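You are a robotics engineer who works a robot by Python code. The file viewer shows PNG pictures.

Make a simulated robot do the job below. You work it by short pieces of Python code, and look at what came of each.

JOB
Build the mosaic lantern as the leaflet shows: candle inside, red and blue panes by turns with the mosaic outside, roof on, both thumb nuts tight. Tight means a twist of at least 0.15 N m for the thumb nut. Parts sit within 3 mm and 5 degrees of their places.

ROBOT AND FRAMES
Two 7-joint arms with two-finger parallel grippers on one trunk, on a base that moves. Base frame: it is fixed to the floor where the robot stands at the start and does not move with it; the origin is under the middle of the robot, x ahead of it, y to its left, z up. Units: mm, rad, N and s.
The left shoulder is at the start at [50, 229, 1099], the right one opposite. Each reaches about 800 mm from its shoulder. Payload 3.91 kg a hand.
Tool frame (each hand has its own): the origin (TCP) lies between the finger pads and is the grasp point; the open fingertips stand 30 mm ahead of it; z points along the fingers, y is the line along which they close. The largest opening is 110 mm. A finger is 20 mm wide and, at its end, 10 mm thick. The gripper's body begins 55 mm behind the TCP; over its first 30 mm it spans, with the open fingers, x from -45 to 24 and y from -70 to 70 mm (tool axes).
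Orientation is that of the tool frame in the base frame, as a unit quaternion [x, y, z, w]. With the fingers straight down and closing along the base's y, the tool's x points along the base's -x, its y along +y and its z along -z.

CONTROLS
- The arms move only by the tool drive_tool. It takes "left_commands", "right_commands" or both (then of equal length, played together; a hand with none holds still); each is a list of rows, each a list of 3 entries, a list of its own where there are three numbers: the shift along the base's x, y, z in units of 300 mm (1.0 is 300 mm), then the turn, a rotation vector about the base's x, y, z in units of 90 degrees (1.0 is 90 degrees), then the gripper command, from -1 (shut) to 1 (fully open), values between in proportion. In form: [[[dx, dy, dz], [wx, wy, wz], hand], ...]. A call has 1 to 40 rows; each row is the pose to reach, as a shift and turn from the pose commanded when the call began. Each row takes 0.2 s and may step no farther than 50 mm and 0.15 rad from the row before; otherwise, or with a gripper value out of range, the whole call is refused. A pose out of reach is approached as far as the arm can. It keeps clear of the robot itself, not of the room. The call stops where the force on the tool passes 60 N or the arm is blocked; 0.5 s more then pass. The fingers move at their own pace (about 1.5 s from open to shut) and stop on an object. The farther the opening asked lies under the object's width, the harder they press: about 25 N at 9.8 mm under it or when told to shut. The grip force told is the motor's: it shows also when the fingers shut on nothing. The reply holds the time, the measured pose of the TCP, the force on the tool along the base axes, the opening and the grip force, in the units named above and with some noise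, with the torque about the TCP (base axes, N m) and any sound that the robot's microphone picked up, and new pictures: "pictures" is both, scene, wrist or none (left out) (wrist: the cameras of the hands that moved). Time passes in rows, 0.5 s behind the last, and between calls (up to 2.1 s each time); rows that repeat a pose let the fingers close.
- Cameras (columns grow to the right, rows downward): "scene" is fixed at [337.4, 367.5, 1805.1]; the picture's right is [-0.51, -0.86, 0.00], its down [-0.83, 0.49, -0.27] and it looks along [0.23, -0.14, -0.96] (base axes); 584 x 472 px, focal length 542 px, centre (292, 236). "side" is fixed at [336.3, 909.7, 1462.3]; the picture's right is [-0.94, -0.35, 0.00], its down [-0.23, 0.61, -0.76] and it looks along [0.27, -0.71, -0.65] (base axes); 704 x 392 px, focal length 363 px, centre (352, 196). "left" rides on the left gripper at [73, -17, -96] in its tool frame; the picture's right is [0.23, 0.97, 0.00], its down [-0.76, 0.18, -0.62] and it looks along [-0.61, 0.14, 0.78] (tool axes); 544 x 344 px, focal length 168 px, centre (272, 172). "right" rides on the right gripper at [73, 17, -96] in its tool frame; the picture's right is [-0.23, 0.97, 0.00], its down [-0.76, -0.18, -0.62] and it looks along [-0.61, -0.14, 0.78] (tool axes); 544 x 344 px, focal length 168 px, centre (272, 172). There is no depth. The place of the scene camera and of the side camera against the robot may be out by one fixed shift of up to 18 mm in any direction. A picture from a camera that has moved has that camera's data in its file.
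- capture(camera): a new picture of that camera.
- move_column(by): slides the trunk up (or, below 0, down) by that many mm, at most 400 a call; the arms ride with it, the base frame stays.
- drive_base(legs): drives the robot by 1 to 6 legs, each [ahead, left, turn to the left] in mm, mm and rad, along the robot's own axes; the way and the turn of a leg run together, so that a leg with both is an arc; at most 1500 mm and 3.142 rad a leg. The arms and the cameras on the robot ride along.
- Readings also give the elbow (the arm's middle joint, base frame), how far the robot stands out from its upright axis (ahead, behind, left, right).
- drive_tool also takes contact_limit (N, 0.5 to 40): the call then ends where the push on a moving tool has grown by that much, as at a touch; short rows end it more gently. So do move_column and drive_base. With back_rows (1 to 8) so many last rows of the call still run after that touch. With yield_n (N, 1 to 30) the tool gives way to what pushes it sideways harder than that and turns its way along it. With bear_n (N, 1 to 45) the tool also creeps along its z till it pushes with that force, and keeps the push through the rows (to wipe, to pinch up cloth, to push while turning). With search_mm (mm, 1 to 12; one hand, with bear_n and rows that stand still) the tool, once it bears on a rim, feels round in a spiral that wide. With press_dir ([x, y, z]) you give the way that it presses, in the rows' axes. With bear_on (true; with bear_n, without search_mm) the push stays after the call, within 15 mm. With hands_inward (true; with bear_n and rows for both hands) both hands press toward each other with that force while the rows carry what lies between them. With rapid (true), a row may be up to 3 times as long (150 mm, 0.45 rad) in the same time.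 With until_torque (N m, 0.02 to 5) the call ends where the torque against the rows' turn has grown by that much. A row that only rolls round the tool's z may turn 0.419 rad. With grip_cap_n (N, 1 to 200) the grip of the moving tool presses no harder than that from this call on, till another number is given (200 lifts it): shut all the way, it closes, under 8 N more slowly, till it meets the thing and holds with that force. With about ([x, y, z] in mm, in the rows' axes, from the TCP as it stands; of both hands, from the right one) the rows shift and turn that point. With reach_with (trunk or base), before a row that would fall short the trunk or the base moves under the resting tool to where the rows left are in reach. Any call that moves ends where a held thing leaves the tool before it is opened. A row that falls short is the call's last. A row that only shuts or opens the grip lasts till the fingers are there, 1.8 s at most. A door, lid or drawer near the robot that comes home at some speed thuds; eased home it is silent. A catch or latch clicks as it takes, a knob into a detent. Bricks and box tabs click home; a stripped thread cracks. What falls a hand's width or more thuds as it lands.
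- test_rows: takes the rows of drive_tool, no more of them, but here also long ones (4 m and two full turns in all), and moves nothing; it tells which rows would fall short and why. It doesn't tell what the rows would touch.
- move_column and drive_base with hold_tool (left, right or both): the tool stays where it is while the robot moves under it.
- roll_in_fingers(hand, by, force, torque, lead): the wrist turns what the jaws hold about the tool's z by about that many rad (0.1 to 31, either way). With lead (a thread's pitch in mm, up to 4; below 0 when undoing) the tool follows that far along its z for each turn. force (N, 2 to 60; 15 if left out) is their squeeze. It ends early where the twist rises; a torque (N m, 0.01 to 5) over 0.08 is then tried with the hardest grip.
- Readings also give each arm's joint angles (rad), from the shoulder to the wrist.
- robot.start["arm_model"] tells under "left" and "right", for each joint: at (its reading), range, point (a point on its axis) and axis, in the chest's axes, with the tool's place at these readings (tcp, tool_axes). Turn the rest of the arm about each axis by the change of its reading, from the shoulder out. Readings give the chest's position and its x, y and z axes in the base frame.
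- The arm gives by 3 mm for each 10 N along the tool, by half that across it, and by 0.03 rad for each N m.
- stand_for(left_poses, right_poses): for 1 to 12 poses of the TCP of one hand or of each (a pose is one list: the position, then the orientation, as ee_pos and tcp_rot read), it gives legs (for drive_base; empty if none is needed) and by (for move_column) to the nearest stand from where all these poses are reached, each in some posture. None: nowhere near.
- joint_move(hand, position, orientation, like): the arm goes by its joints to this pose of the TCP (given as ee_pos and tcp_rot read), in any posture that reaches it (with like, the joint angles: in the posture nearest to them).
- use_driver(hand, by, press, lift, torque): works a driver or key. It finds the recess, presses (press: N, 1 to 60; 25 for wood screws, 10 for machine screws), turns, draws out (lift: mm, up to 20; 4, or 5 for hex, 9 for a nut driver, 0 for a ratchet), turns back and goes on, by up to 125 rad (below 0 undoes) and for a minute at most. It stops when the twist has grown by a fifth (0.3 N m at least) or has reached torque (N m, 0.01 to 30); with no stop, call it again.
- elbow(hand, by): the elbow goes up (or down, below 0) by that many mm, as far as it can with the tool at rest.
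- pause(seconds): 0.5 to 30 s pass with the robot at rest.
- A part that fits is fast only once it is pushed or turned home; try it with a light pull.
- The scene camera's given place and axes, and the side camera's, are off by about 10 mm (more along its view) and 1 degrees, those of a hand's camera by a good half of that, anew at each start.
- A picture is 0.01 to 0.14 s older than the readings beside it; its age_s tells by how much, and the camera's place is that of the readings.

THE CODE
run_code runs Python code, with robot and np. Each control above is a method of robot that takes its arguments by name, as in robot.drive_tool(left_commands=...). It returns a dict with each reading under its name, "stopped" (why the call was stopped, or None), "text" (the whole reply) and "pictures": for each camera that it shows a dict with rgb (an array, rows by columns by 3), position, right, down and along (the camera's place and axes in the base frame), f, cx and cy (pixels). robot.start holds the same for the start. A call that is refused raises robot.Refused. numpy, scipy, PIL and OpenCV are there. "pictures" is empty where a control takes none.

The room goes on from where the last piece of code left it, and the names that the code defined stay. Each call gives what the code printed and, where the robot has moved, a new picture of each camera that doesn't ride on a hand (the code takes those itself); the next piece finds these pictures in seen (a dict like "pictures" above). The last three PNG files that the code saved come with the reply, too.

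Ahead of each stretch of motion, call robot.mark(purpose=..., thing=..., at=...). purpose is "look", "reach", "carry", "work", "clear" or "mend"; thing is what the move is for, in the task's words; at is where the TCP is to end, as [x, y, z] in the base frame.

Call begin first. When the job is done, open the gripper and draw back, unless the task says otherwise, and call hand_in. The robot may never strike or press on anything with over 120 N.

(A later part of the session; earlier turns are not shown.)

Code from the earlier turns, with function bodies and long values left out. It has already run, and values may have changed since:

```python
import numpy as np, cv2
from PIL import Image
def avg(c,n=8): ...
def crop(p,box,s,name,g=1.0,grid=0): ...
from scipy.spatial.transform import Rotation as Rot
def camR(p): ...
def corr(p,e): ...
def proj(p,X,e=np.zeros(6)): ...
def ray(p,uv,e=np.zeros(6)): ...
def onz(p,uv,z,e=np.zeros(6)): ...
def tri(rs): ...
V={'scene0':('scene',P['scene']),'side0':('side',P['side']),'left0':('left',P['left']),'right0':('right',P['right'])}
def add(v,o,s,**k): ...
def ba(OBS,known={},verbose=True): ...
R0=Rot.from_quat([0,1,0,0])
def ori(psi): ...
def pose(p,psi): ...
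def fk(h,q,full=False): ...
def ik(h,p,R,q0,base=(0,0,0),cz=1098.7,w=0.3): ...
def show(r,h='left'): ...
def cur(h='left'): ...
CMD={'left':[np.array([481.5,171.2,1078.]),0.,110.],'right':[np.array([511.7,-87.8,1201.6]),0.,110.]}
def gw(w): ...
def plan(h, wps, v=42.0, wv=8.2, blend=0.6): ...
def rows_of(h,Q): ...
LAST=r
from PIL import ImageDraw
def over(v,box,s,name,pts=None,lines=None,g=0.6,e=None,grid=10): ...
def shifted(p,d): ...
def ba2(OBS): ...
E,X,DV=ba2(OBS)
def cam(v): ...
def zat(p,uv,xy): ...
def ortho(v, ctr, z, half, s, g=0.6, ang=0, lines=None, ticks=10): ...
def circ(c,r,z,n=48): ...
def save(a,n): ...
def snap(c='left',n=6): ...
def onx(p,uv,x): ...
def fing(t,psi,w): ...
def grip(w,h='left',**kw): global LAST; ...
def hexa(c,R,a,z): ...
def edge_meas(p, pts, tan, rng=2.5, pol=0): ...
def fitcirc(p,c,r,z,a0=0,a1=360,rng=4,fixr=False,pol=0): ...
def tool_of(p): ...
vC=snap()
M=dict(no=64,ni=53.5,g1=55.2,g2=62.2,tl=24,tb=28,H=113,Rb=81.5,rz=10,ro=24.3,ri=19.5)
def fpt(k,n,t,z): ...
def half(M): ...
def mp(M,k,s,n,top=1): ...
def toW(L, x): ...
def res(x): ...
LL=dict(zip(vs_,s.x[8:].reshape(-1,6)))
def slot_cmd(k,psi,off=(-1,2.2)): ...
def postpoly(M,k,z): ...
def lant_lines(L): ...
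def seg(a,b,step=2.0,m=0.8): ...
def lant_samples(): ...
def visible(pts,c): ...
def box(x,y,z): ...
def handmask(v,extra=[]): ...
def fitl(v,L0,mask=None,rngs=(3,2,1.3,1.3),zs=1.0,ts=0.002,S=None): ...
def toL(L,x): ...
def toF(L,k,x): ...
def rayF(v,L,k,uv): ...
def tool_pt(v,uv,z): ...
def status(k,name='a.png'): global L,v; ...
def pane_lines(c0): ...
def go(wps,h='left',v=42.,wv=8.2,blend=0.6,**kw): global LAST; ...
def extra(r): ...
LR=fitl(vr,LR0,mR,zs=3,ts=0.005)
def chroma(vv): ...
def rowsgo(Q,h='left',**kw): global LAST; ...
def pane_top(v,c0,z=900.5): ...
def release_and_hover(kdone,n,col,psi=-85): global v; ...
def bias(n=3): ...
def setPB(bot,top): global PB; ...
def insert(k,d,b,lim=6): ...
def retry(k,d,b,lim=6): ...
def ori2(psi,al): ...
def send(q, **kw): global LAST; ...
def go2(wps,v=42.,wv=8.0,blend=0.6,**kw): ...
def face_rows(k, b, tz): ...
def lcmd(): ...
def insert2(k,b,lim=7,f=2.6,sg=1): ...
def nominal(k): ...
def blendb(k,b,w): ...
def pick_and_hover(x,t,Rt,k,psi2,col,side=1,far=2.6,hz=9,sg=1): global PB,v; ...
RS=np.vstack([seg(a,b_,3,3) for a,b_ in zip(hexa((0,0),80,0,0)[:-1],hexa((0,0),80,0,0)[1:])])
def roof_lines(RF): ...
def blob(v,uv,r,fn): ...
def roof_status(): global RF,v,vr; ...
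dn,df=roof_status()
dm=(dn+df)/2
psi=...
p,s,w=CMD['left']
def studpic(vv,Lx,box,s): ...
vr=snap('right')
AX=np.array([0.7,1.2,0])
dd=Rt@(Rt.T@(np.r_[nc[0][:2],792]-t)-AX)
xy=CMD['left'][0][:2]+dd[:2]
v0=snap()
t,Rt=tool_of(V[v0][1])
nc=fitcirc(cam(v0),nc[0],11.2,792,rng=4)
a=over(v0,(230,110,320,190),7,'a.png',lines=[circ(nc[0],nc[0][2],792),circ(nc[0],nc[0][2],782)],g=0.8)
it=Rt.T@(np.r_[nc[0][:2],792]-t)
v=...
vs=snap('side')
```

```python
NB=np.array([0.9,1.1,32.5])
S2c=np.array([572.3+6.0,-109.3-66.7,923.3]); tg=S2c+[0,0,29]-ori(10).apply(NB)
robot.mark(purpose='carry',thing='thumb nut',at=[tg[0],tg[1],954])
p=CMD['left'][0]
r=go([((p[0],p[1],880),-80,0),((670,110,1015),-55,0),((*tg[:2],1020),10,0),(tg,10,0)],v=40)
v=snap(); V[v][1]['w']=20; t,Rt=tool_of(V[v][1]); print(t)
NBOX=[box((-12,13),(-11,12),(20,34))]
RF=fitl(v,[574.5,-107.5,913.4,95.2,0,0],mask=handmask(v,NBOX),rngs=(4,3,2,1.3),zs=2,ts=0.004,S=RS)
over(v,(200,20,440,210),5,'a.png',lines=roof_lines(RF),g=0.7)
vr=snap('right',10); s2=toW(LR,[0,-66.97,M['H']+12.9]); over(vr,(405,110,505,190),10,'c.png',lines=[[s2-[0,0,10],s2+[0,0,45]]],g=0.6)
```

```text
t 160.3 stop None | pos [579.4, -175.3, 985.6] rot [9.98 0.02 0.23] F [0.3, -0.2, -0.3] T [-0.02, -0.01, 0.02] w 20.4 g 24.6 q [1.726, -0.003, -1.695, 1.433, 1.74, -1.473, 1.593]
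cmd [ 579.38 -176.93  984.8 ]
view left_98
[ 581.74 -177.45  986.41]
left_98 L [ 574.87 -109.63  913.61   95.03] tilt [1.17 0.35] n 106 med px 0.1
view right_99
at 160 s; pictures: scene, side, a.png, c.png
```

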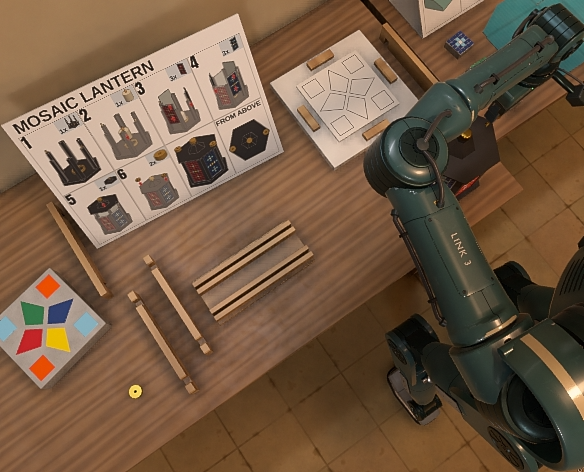

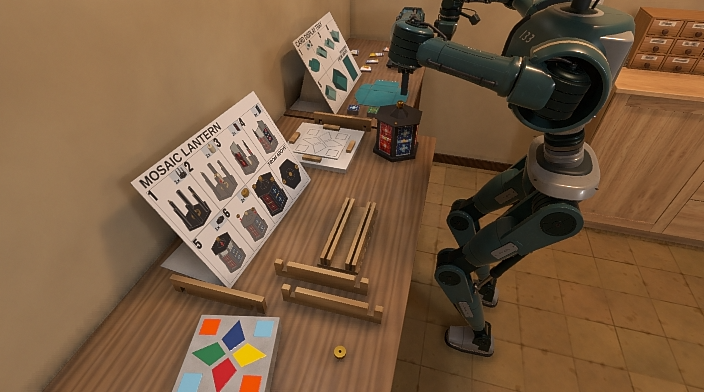

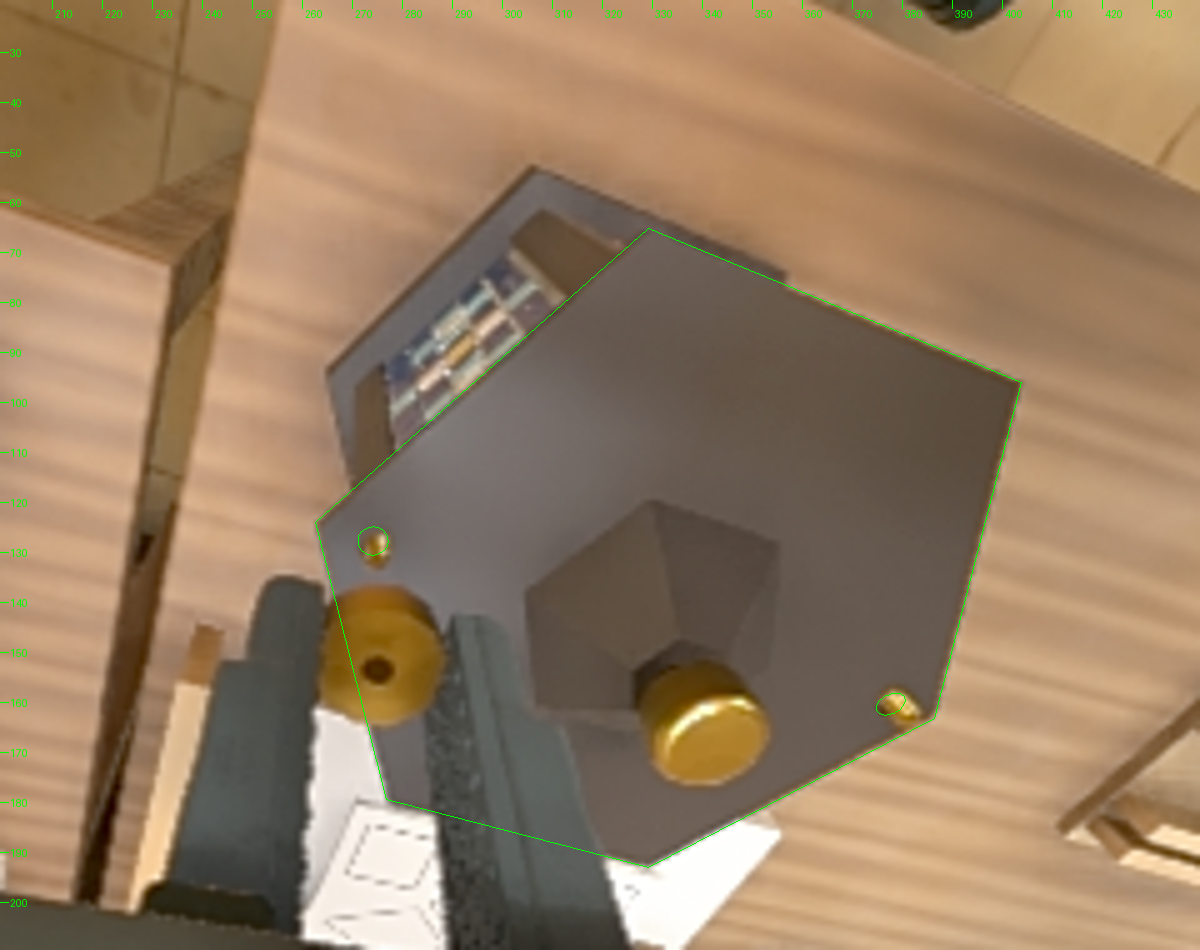

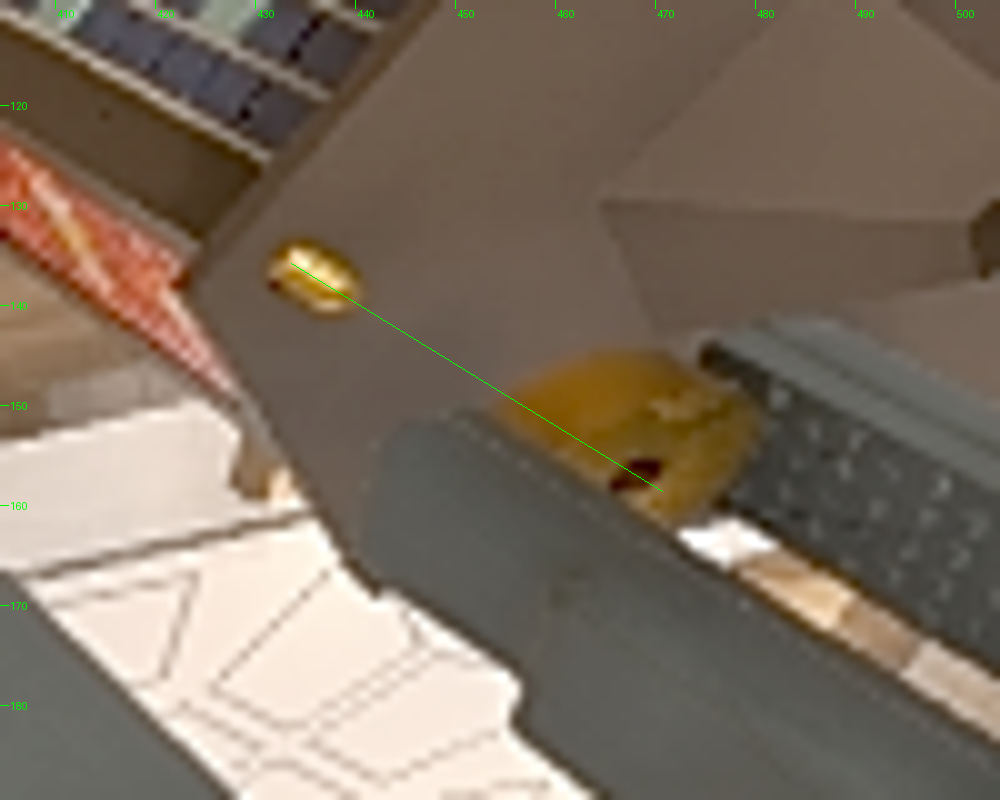

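```python
def roof_fit(v,R0_):
    c=toL(R0_,cam(v)['position']); S=RS.copy(); n=np.c_[S[:,4],-S[:,3]]; facing=((c[:2]-S[:,:2])*n).sum(1)>0; S[facing,2]=-3
    return fitl(v,R0_,mask=handmask(v,NBOX),rngs=(4,2.5,1.3,1.0),zs=2,ts=0.002,S=S)
RF0=np.array([574.5,-108.3,913.4,95.2,0,0])
RF=roof_fit(v,RF0)
h2=toW(RF,[-67,0,0]); h1=toW(RF,[67,0,0])
def studl(h): return [circ(h,3.25,h[2]),circ(h,1.6,h[2]+9.9)]
a=over(v,(262,118,288,144),20,'a.png',lines=studl(h2),g=0.7,grid=5); b=over(v,(366,148,392,174),20,'a.png',lines=studl(h1),g=0.7,grid=5); c=over(vr,(424,125,450,151),20,'a.png',lines=studl(s2-[0,0,9.9]),g=0.7,grid=5); save(np.hstack([a,b,c]),'a.png')
uvn=blob(v,(275,153.5),4,lambda a:-a[...,0]); uvr=blob(vr,(468.6,157.3),3,lambda a:-a[...,1]); print(uvn,uvr)
def rel(c,d,o): return (c-o,d)
tipL=h2+[0,0,9.9]
rl=rel(*ray(cam(v),uvn),tipL); rr=rel(*ray(cam(vr),uvr),s2); P_=tri([rl,rr]); print('tri',P_,[np.linalg.norm(np.cross(P_-c,d)) for c,d in (rl,rr)])
print('in tool',Rt.T@(P_+tipL-t),'by NB',t+Rt@(NB-[0,0,10])-tipL, tool_pt(v,uvn,22.5))
```

```text
left_98 L [ 574.88 -109.18  914.11   95.01] tilt [0.26 0.07] n 103 med px 0.12
[275.57 154.12] [468.77 157.56]
tri [-1.26 -1.29 42.99] [np.float64(0.12953177647728292), np.float64(0.12953177647728253)]
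in tool [ 2.22  0.52 19.72] by NB [-0.05 -0.48 40.22] [ 0.66  1.05 22.5 ]
at 160 s; pictures: a.png
```

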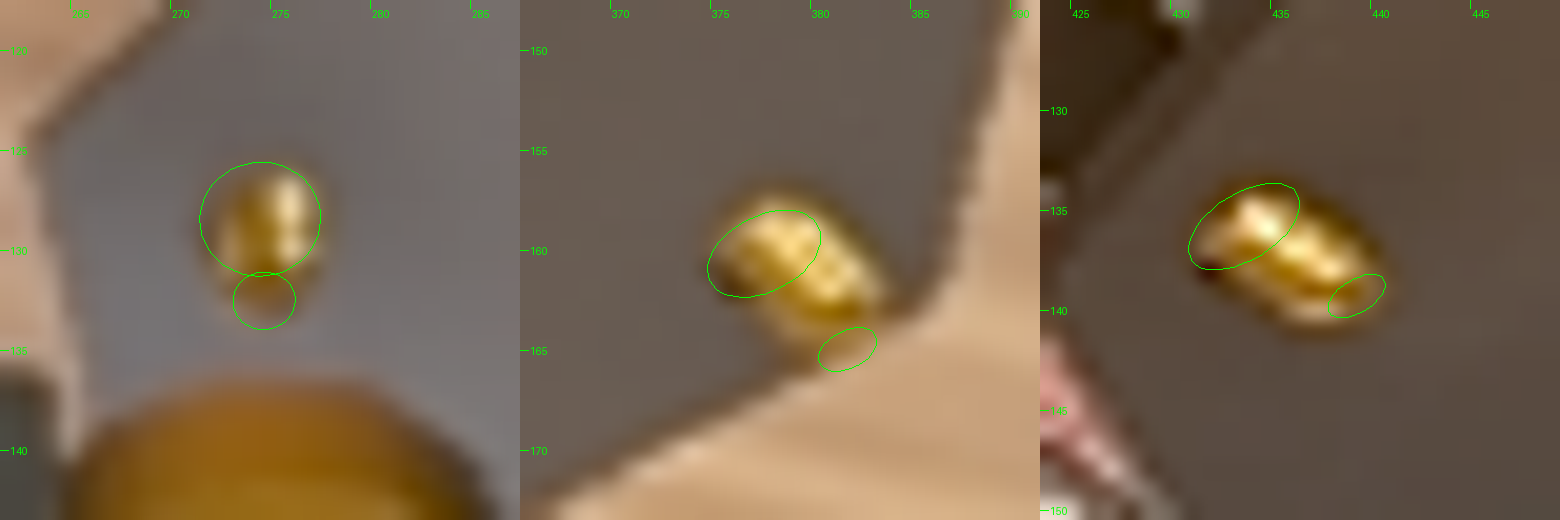

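```python
NB=np.array([1.1,0.9,31.7])
def nut_status(sgn,off=(0,0)):
    global v,vr,RF
    v=snap(); V[v][1]['w']=max(20,LAST['left_width']); t,Rt=tool_of(V[v][1]); RF=roof_fit(v,RF0); h=toW(RF,[67*sgn,0,0]); tip=h+[off[0],off[1],9.9]
    e=t+Rt@NB-tip; print('cam tcp',t,'nut bottom - tip',e)
    vr=snap('right',8); s=toW(LR,[0,66.97*sgn,M['H']+12.9])
    a=over(v,(245,115,310,180),9,'a.png',lines=roof_lines(RF),g=0.7); b=over(vr,(410,115,475,180),9,'a.png',lines=[circ(s+e,2.5,s[2]+e[2]+10),[s-[0,0,10],s+[0,0,30]]],g=0.7); save(np.hstack([a,b]),'a.png')
    return e
p,psi,w=CMD['left']
r=go([(p+[0.2,0.8,-28],psi,0)],v=10)
e=nut_status(-1,(-0.2,0.2))
```

```text
t 161.7 stop None | pos [579.6, -175.6, 956.2] rot [ 9.98 -0.09  0.24] F [0.0, 0.4, 0.0] T [0.01, 0.02, -0.01] w 20.4 g 25.0 q [1.688, -0.007, -1.744, 1.436, 1.71, -1.419, 1.597]
cmd [ 579.58 -176.13  956.8 ]
view left_100
left_100 L [ 575.45 -108.85  914.42   95.11] tilt [0.42 0.12] n 101 med px 0.12
cam tcp [ 581.96 -176.28  957.52] nut bottom - tip [-0.44 -0.08  2.  ]
view right_101
at 162 s; pictures: scene, side, a.png
```

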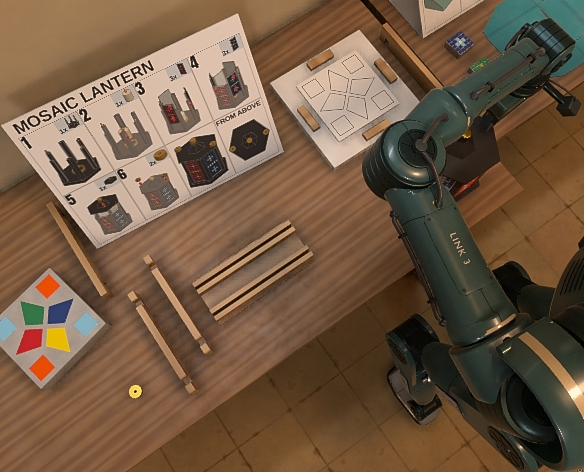

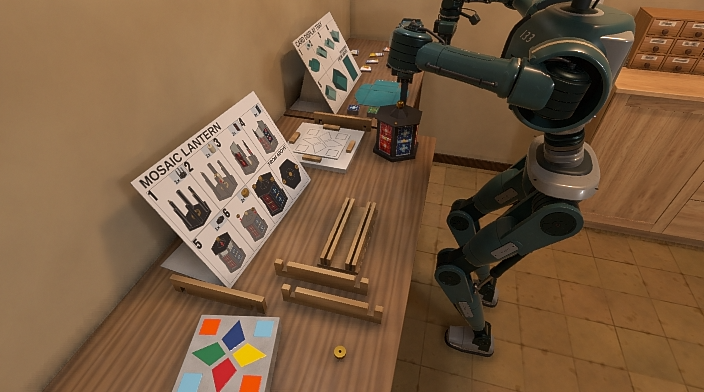

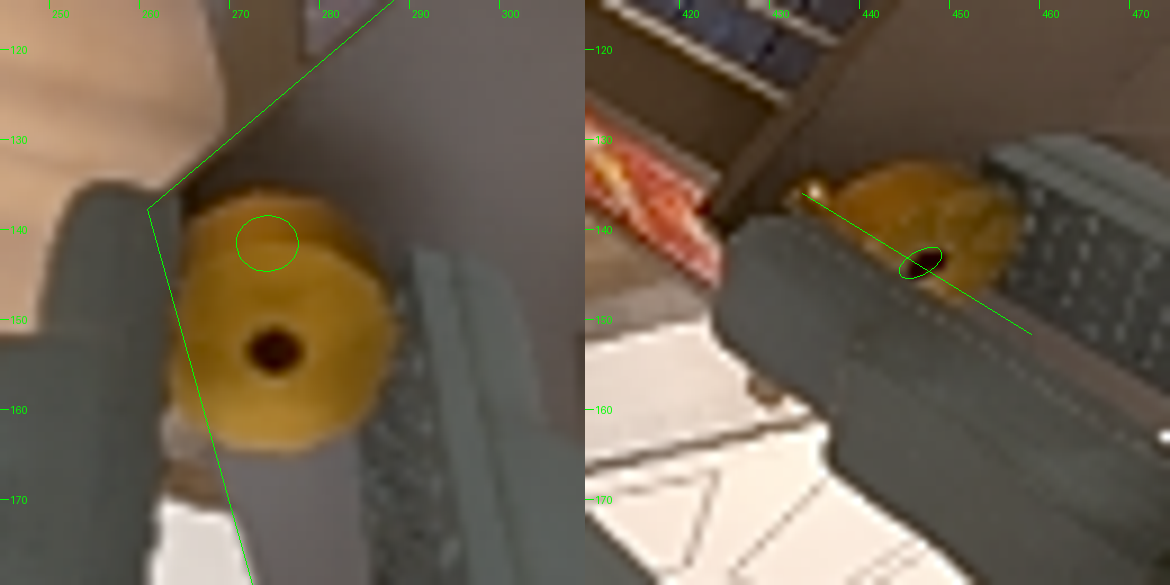

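```python
p,psi,w=CMD['left']; p0=p+[0.2,0.05,0]
r=send([np.r_[p0+[0,0,z],psi,0,0] for z in (-1.5,-3,-4.5,-6,-7.5,-9,-10.5)],contact_limit=4)
e=nut_status(-1,(-0.2,0.2))
```

```text
t 163.2 stop stopped in row 5 (left hand): the force on the tool changed by as much as was asked; the commanded pose now lies on the row's line, as far along as the tool got | pos [580.9, -173.3, 951.5] rot [ 9.98 -0.09  0.24] F [-0.1, 0.0, 0.4] T [-0.05, -0.04, 0.02] w 20.4 g 25.4 q [1.677, -0.007, -1.751, 1.435, 1.7, -1.41, 1.597]
cmd [ 579.78 -176.08  951.52   10.      0.      0.  ]
view left_102
left_102 L [ 574.68 -108.12  914.08   95.03] tilt [0.56 0.16] n 103 med px 0.1
cam tcp [ 582.06 -175.15  951.1 ] nut bottom - tip [ 0.51  0.33 -3.92]
view right_103
at 163 s; pictures: scene, side, a.png
```

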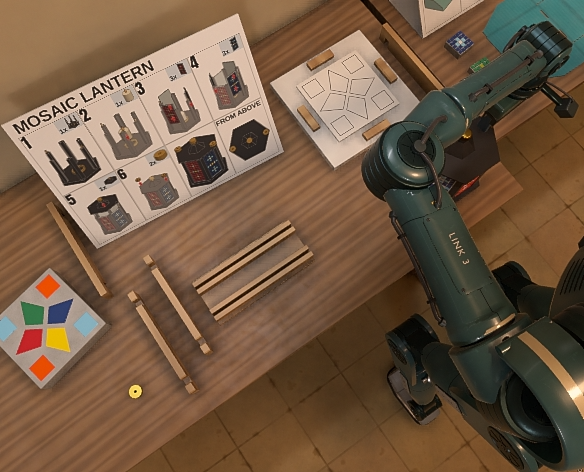

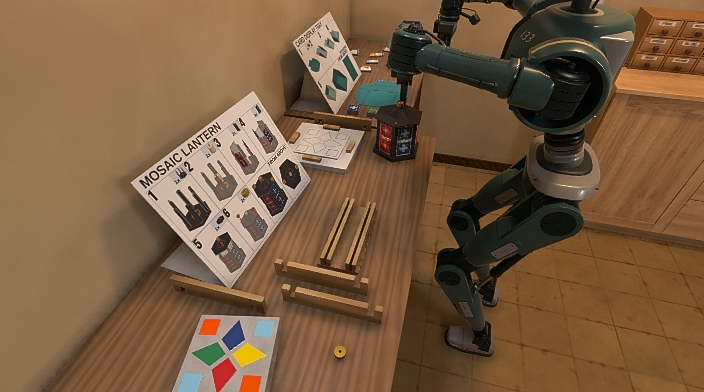

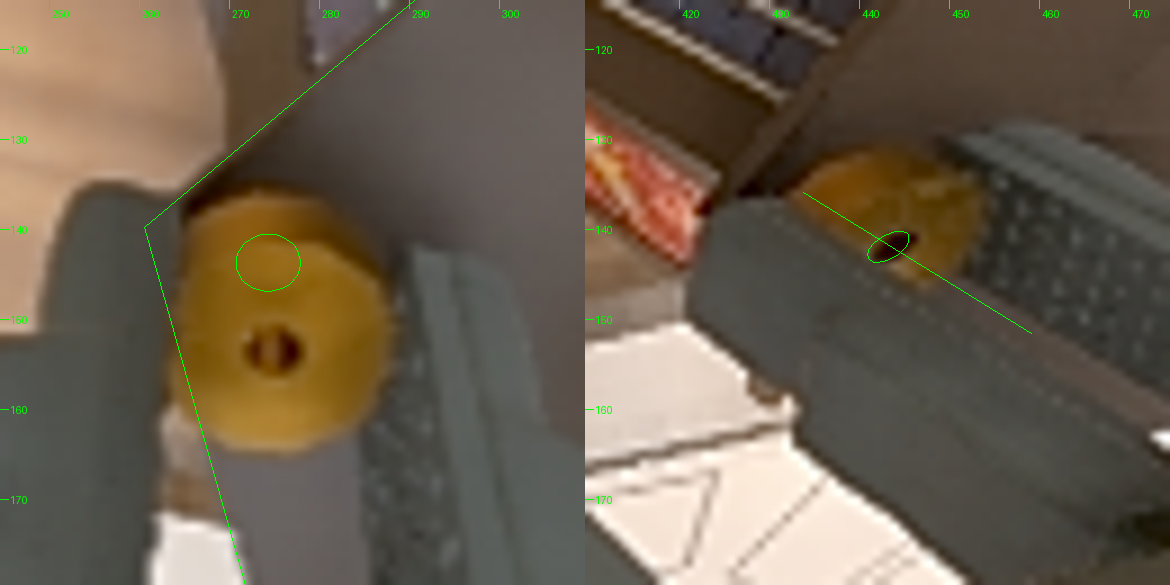

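```python
def sync(r):
    global LAST
    LAST=r; e_=np.degrees((Rot.from_quat(r['left_tcp_rot'])*R0.inv()).as_euler('zyx'))[0]
    est=CMD['left'][1]+np.degrees(r['left_joint angles'][6]-J7[0]); psi=e_+360*np.round((est-e_)/360); J7[0]=r['left_joint angles'][6]
    CMD['left']=[np.r_[CMD['left'][0][:2],r['left_ee_pos'][2]],psi,r['left_width']]
J7=[LAST['left_joint angles'][6]]
def nut_h(sgn):
    vr=snap('right',10); s=toW(LR,[0,66.97*sgn,M['H']+3]); uv=blob(vr,proj(cam(vr),s+[0,0,14]),4,lambda a:-a[...,1]+0.0*a[...,0]); q=zat(cam(vr),uv,s); print('hole',uv,'top over roof',q-s); return vr
robot.mark(purpose='work',thing='thumb nut',at=[580,-175,946])
r=robot.roll_in_fingers(hand='left',by=6.28,force=15,lead=0.8); sync(r); show(r); extra(r); print(CMD['left'])
e=nut_status(-1,(-0.2,0.2))
```

```text
t 174.7 stop None | pos [579.7, -175.0, 950.0] rot [-170.13   -0.24   -0.09] F [1.2, -0.1, 0.3] T [-0.02, 0.05, 0.0] w 32.5 g 0.1 q [1.412, 0.002, -1.438, 1.442, 1.391, -1.679, -1.55]
  >> left_mean force: [0.05, 0.51, 0.09]
  >> right_mean force: [0.3, -0.74, -0.09]
  >> fingers rolled: 6.283
  >> strokes: 3
[array([ 579.78, -176.08,  950.  ]), np.float64(-170.13022459003108), 32.5]
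view left_104
left_104 L [ 577.79 -109.4   913.09   95.43] tilt [-0.06  0.34] n 93 med px 0.13
cam tcp [ 581.72 -175.36  949.14] nut bottom - tip [-0.85 -0.16 -5.59]
view right_105
at 175 s; pictures: scene, side, a.png
```

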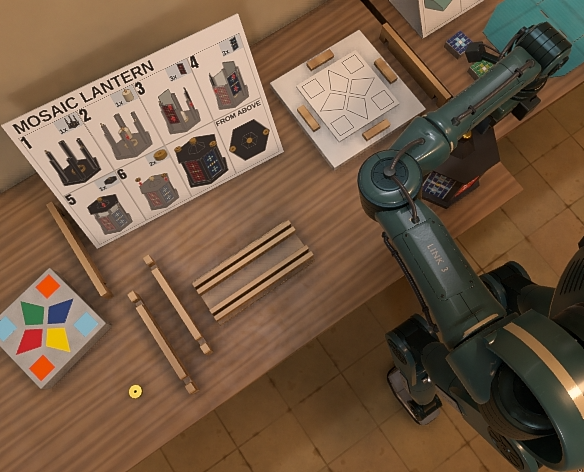

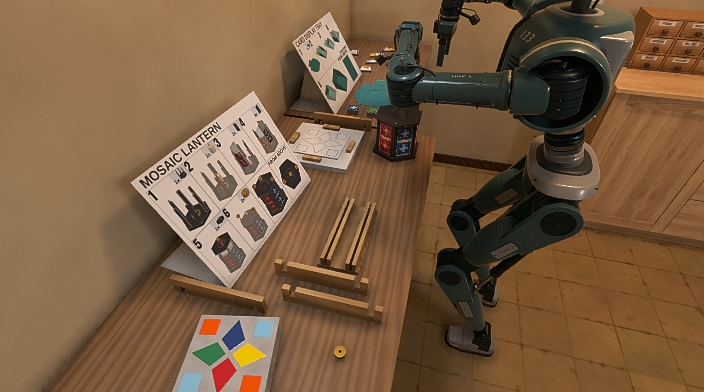

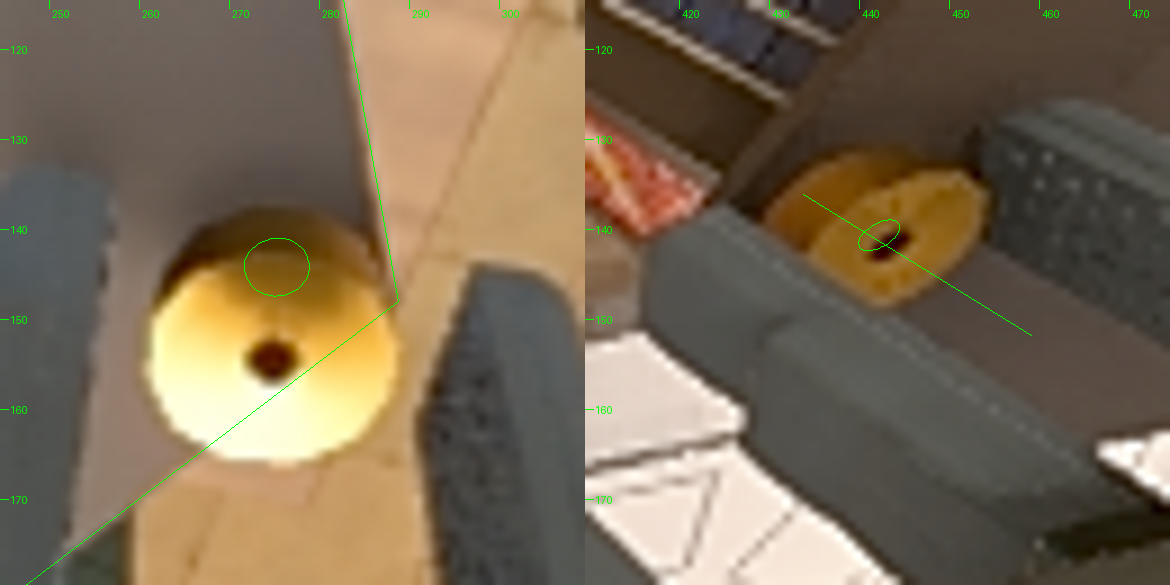

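```python
def nut_h(vr,sgn=-1,h=15):
    s=toW(LR,[0,66.97*sgn,M['H']+3]); pr=cam('right_37'); uv=blob(vr,proj(pr,s+[0,0,h]),4,lambda a:-a[...,1]); q=zat(pr,uv,s); print(vr,'hole',uv,'top over roof',q-s)
for x_,h_ in [('right_101',21),('right_103',16),('right_105',15)]: nut_h(x_,-1,h_)
save(np.hstack([crop(V[x_][1],(420,122,462,156),14,'a.png',0.6,10) for x_ in ('right_103','right_105')]),'a.png')
print(LAST['text'])
```

```text
right_101 hole [447.94 144.39] top over roof [-0.25  0.2  22.27]
right_103 hole [444.5 142.5] top over roof [-0.09  0.07 17.08]
right_105 hole [443.75 142.38] top over roof [ 0.15 -0.12 16.25]
t: 174.7
left_ee_pos: [579.7, -175.0, 950.0]
left_tcp_rot: [0.996, 0.086, 0.002, 0.001]
left_wrist_force: [1.2, -0.1, 0.3]
left_mean force: [0.05, 0.51, 0.09]
left_wrist_torque: [-0.02, 0.05, 0.0]
left_width: 32.5
left_grip_force: 0.1
left_joint angles: [1.412, 0.002, -1.438, 1.442, 1.391, -1.679, -1.55]
left_elbow: [517.5, 118.3, 1110.9]
right_ee_pos: [498.4, -383.3, 1029.6]
right_tcp_rot: [0.001, 1.0, 0.0, 0.0]
right_wrist_force: [-0.6, 0.4, -0.1]
right_mean force: [0.3, -0.74, -0.09]
right_wrist_torque: [-0.01, -0.02, 0.01]
right_width: 109.5
right_grip_force: 0.0
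right_joint angles: [1.766, 1.293, -1.55, 2.225, -1.4, 1.703, -2.197]
right_elbow: [310.2, -615.0, 1177.0]
trunk travel left (down, up): [-378.0, 125.0]
robot x, y, heading: [159.7, -92.7, -0.008]
stands out: [518.0, 295.0, 295.0, 584.0]
chest position: [157.1, -92.3, 1157.3]
chest axes: [[1.0, -0.0015, 0.0], [0.0015, 1.0, 0.0001], [0.0, -0.0001, 1.0]]
fingers rolled: 6.283
strokes: 3
at 175 s; pictures: a.png
```

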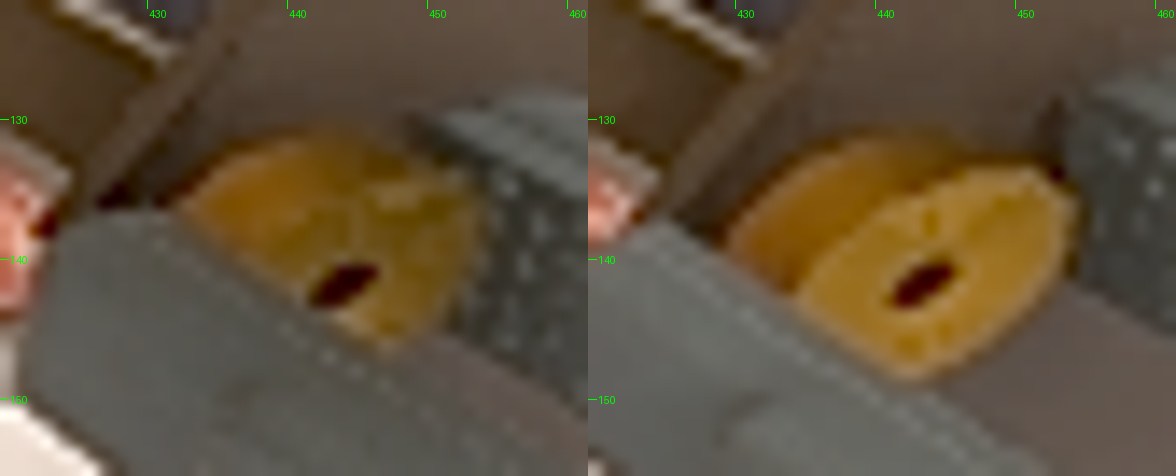

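```python
r=robot.roll_in_fingers(hand='left',by=31,force=15,lead=0.6,torque=0.25); sync(r); show(r); extra(r); print(CMD['left'])
e=nut_status(-1,(-0.2,0.2)); nut_h(vr,-1,12.5)
```

```text
t 227.3 stop the twist at the wrist rose to the torque asked for | pos [579.9, -173.9, 947.2] rot [-158.32    0.     -0.58] F [-0.2, 0.4, -0.2] T [0.02, -0.02, -0.01] w 33.5 g 0.1 q [1.229, -0.037, -1.225, 1.445, 1.171, -1.85, -1.401]
  >> left_mean force: [-0.12, -0.18, -0.05]
  >> right_mean force: [-0.12, -0.27, 0.09]
  >> fingers rolled: 19.635
  >> strokes: 9
[array([ 579.78, -176.08,  947.2 ]), np.float64(-158.32415455604996), 33.5]
view left_106
left_106 L [ 575.68 -108.18  914.89   95.32] tilt [0.03 0.02] n 88 med px 0.11
cam tcp [ 579.83 -174.24  948.56] nut bottom - tip [-0.49 -0.21 -7.88]
view right_107
right_107 hole [442.19 141.48] top over roof [ 0.19 -0.15 13.78]
at 227 s; pictures: scene, side, a.png
```

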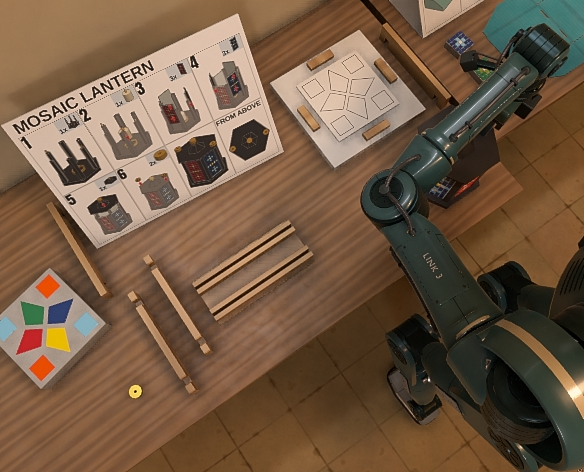

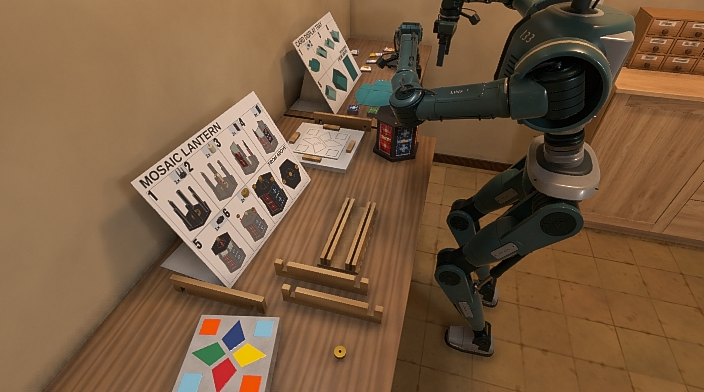

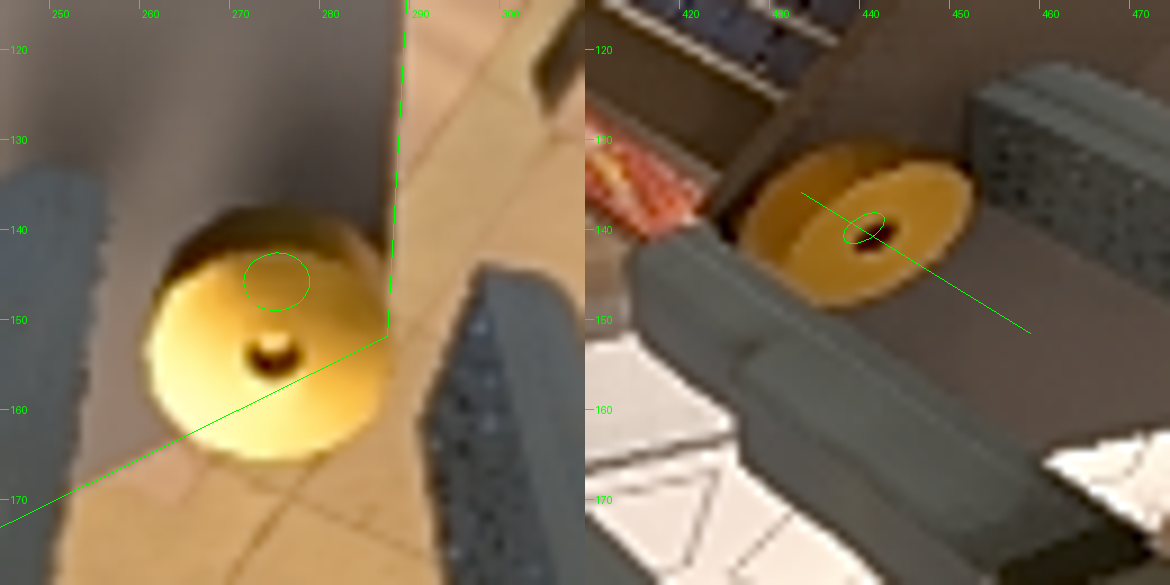

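```python
V_N1=v; RF_N1=RF.copy()
p,s,w=CMD['left']
wp=[((p[0],p[1],1015),s,38),((486,616,990),0,40),((486,616,848),0,40)]
Q=plan('left',wp); print(len(Q),robot.test_rows(left_commands=rows_of('left',Q))['text'])
robot.mark(purpose='reach',thing='second thumb nut',at=[486,616,814])
r=go(wp,v=44)
v=snap(); V[v][1]['w']=40; t,Rt=tool_of(V[v][1]); print(t)
nc=fitcirc(cam(v),X['nut2'],11.3,792,rng=5); print(nc)
over(v,(220,80,330,170),8,'a.png',lines=[circ(nc[0],nc[0][2],792),circ(nc[0],nc[0][2],781.5)],g=0.8)
vr=snap('right',10); crop(V[vr][1],(400,100,480,170),10,'c.png',0.6,10)
```

```text
26 every row is in reach
t 232.9 stop None | pos [485.2, 618.4, 848.8] rot [0.11 0.12 0.46] F [0.0, -0.3, -0.2] T [-0.02, 0.02, -0.02] w 40.6 g 0.1 q [1.112, 1.454, -1.506, 0.901, 1.773, -1.229, -0.586]
cmd [486. 616. 848.]
view left_108
[486.94 618.15 848.21]
(array([485.13, 615.88,  11.35]), 0.1)
view right_109
at 233 s; pictures: scene, side, a.png, c.png
```

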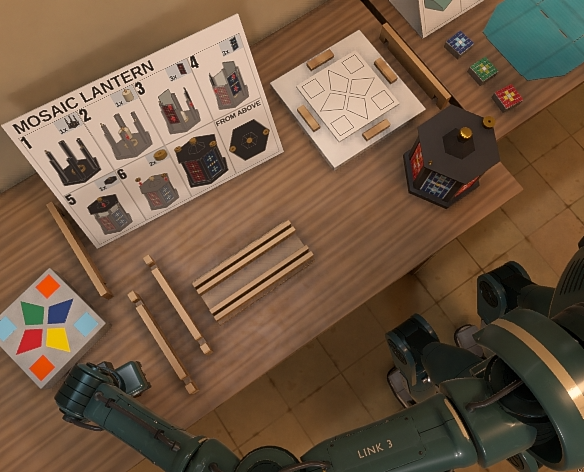

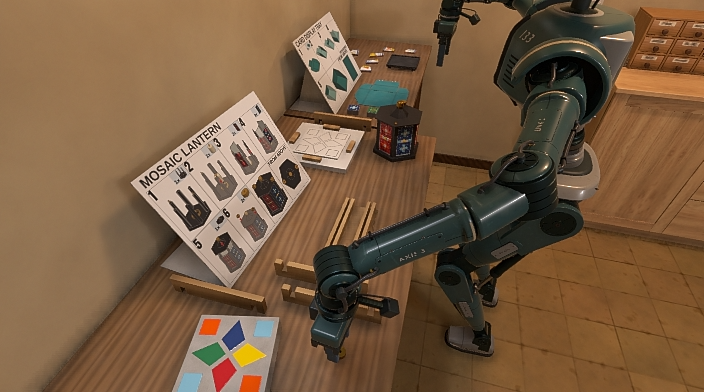

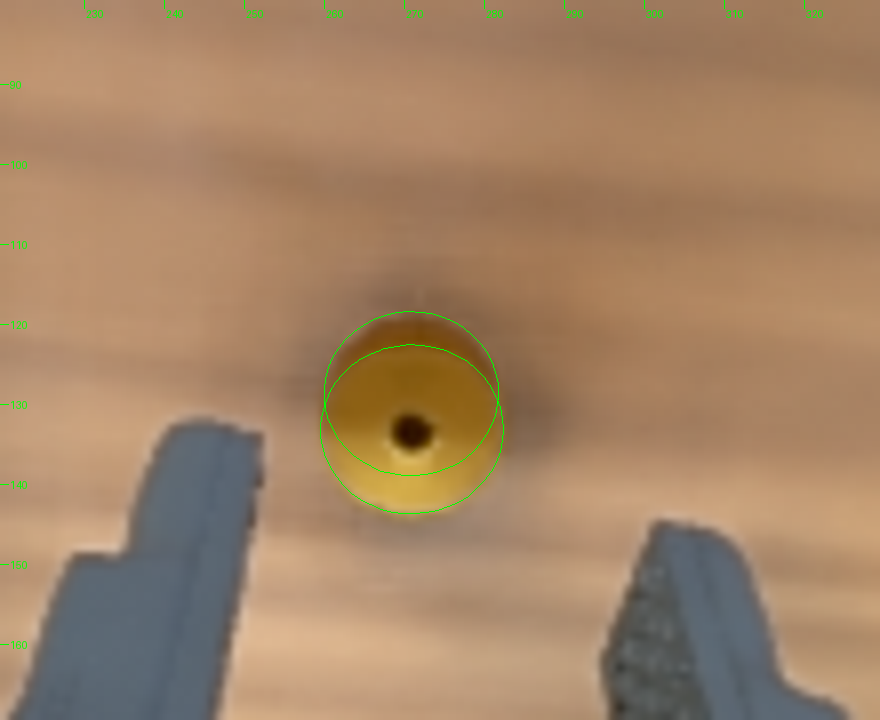

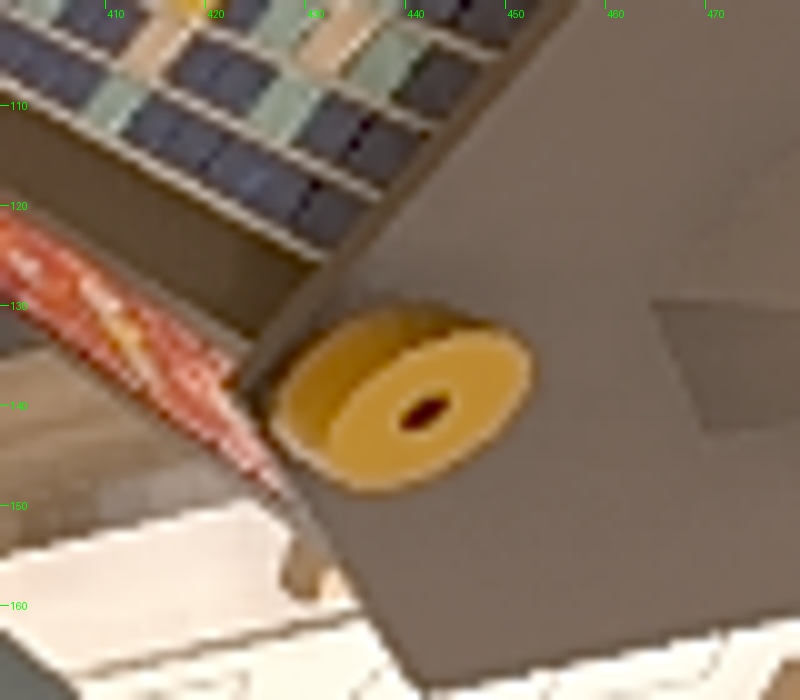

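```python
from scipy.ndimage import gaussian_filter
def tex(vv,c,z,h=(60,35)):
    a=ortho(vv,c,z,h,1,g=1,ang=5,ticks=1000).astype(float).mean(2)[20:,30:]; return gaussian_filter(a,1.5)-gaussian_filter(a,6)
for c in [(470,690),(470,250),(690,330)]:
    for a_,b_ in [('scene0','side0'),('scene0','left1'),('scene0','left3'),('scene0','left0')]:
        if c[0]>600 and b_!='side0': continue
        zs=np.arange(770,790,0.5); sc=[np.corrcoef(tex(a_,c,z).ravel(),tex(b_,c,z).ravel())[0,1] for z in zs]; print(c,a_,b_,zs[np.argmax(sc)],round(max(sc),2))
print(X['nut1'],X['nut2'])
# roof thickness and nut top in the right camera
pr=cam('right_109'); s0=toW(LR,[0,-66.97,M['H']])
for h_ in (15,16,17,18): print(h_,fitcirc(pr,s0,11.2,s0[2]+h_,rng=1.5)[0]-[s0[0],s0[1],0])
over('right_109',(405,105,475,175),12,'a.png',lines=[toW(LR,np.array(hexa((0,0),80,90,M['H']+z))) for z in (0,4)],g=0.6)
```

```text
(470, 690) scene0 side0 789.5 0.22
(470, 690) scene0 left1 789.0 0.76
(470, 690) scene0 left3 784.5 0.7
(470, 690) scene0 left0 782.5 0.58
(470, 250) scene0 side0 780.5 0.95
(470, 250) scene0 left1 782.5 0.96
(470, 250) scene0 left3 780.5 0.97
(470, 250) scene0 left0 781.0 0.98
(690, 330) scene0 side0 789.5 0.94
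[694.18 164.95 790.53] [488.18 619.29 790.52]
15 [ 1.47  2.15 11.46]
16 [ 0.7   1.17 11.42]
17 [-0.11  0.18 11.36]
18 [-0.88 -0.8  11.31]
at 233 s; pictures: a.png
```

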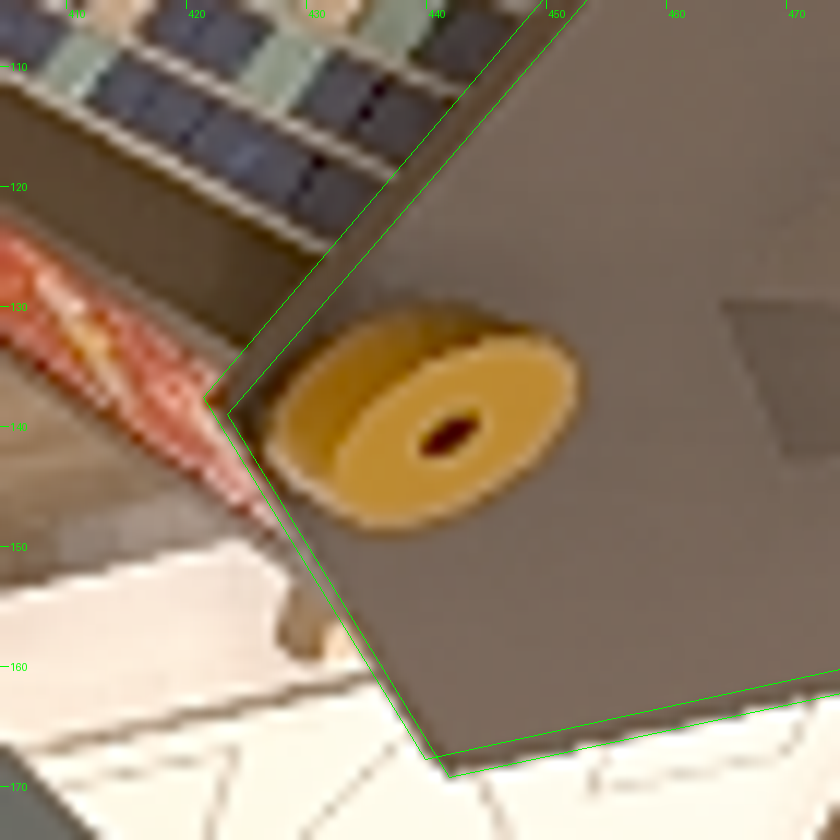

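```python
ims=[]
for n_ in ['nut2','nut1']:
  for vv in V:
    if V[vv][0]!='left' or (n_=='nut1' and '_' in vv and int(vv.split('_')[1])>93): continue
    p=cam(vv); q=(X[n_]-p['position']); dep=q@p['along']; uv=proj(p,X[n_]-[0,0,5])
    if dep>0 and dep<330 and 16<uv[0]<528 and 16<uv[1]<180+0.14*(uv[0]-137) :
        el=np.degrees(np.arctan2(-q[2],np.linalg.norm(q[:2])))
        if el<55:
            im=crop(p,(int(uv[0])-15,int(uv[1])-15,int(uv[0])+15,int(uv[1])+15),9,'a.png',0.8); ImageDraw.Draw(im).text((3,3),f'{n_} {vv} el{el:.0f}',fill=(0,255,0)); ims.append(np.array(im))
print(len(ims))
while len(ims)%5: ims.append(ims[0]*0)
save(np.vstack([np.hstack(ims[i:i+5]) for i in range(0,len(ims),5)]),'a.png')
```

```text
16
at 233 s; pictures: a.png
```

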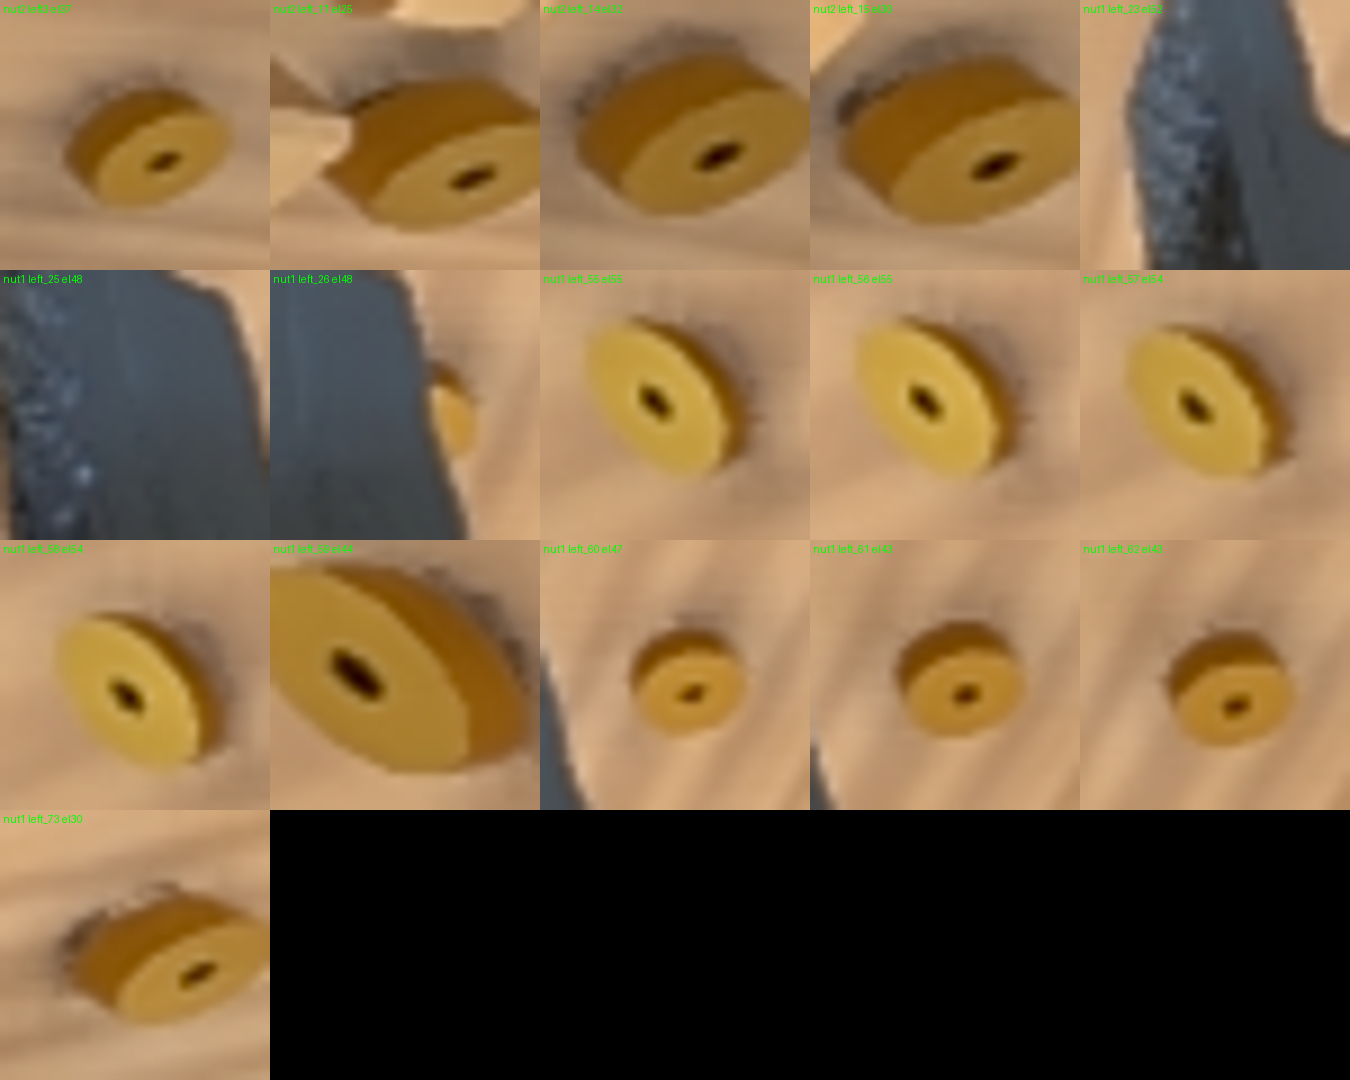

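```python
def hole_uv(vv,P3):
    p=cam(vv); uv=proj(p,P3); im=p['rgb'].astype(float); u0,v0=int(uv[0]),int(uv[1]); sub=gaussian_filter(im[v0-7:v0+8,u0-7:u0+8,0],0.7); j=np.unravel_index(sub.argmin(),sub.shape)
    return blob(vv,(u0-7+j[1]+.5,v0-7+j[0]+.5),3,lambda a:-a[...,0])
def regcam(vv,P3):
    p=dict(cam(vv)); q=onz(p,hole_uv(vv,P3),P3[2]); p['position']=p['position']+(P3-q); return p
def raw_ortho(p,c,z,hx,hy):
    a=np.radians(5); up=np.array([np.cos(a),np.sin(a)]); rt=np.array([np.sin(a),-np.cos(a)]); U,W=np.meshgrid(np.arange(*hx,0.5),np.arange(*hy,0.5))
    XY=np.array(c[:2])+U[...,None]*rt+W[...,None]*up; uv=(proj(p,np.concatenate([XY,np.full(U.shape+(1,),z)],-1))-0.5).astype(np.float32)
    return cv2.remap(p['rgb'].astype(np.float32),uv[...,0],uv[...,1],cv2.INTER_CUBIC)
P3=np.array([694.5,166,792.]); names=['left_93','left_60','left_61','left_73','left_55','left_78','left1']
pc={n_:regcam(n_,P3) for n_ in names if n_!='left_78'}
ims=[]
for n_ in pc:
    a=raw_ortho(pc[n_],P3,782,(-90,60),(-50,55))[::-1]; g=a.mean(2); m=np.median(g); ims.append(np.clip((a/m-1)*350+128,0,255).astype(np.uint8))
im=np.vstack([np.hstack(ims[:3]),np.hstack(ims[3:6])]); save(cv2.resize(im,None,fx=1.7,fy=1.7),'a.png')
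```

```text
at 233 s; pictures: a.png
```

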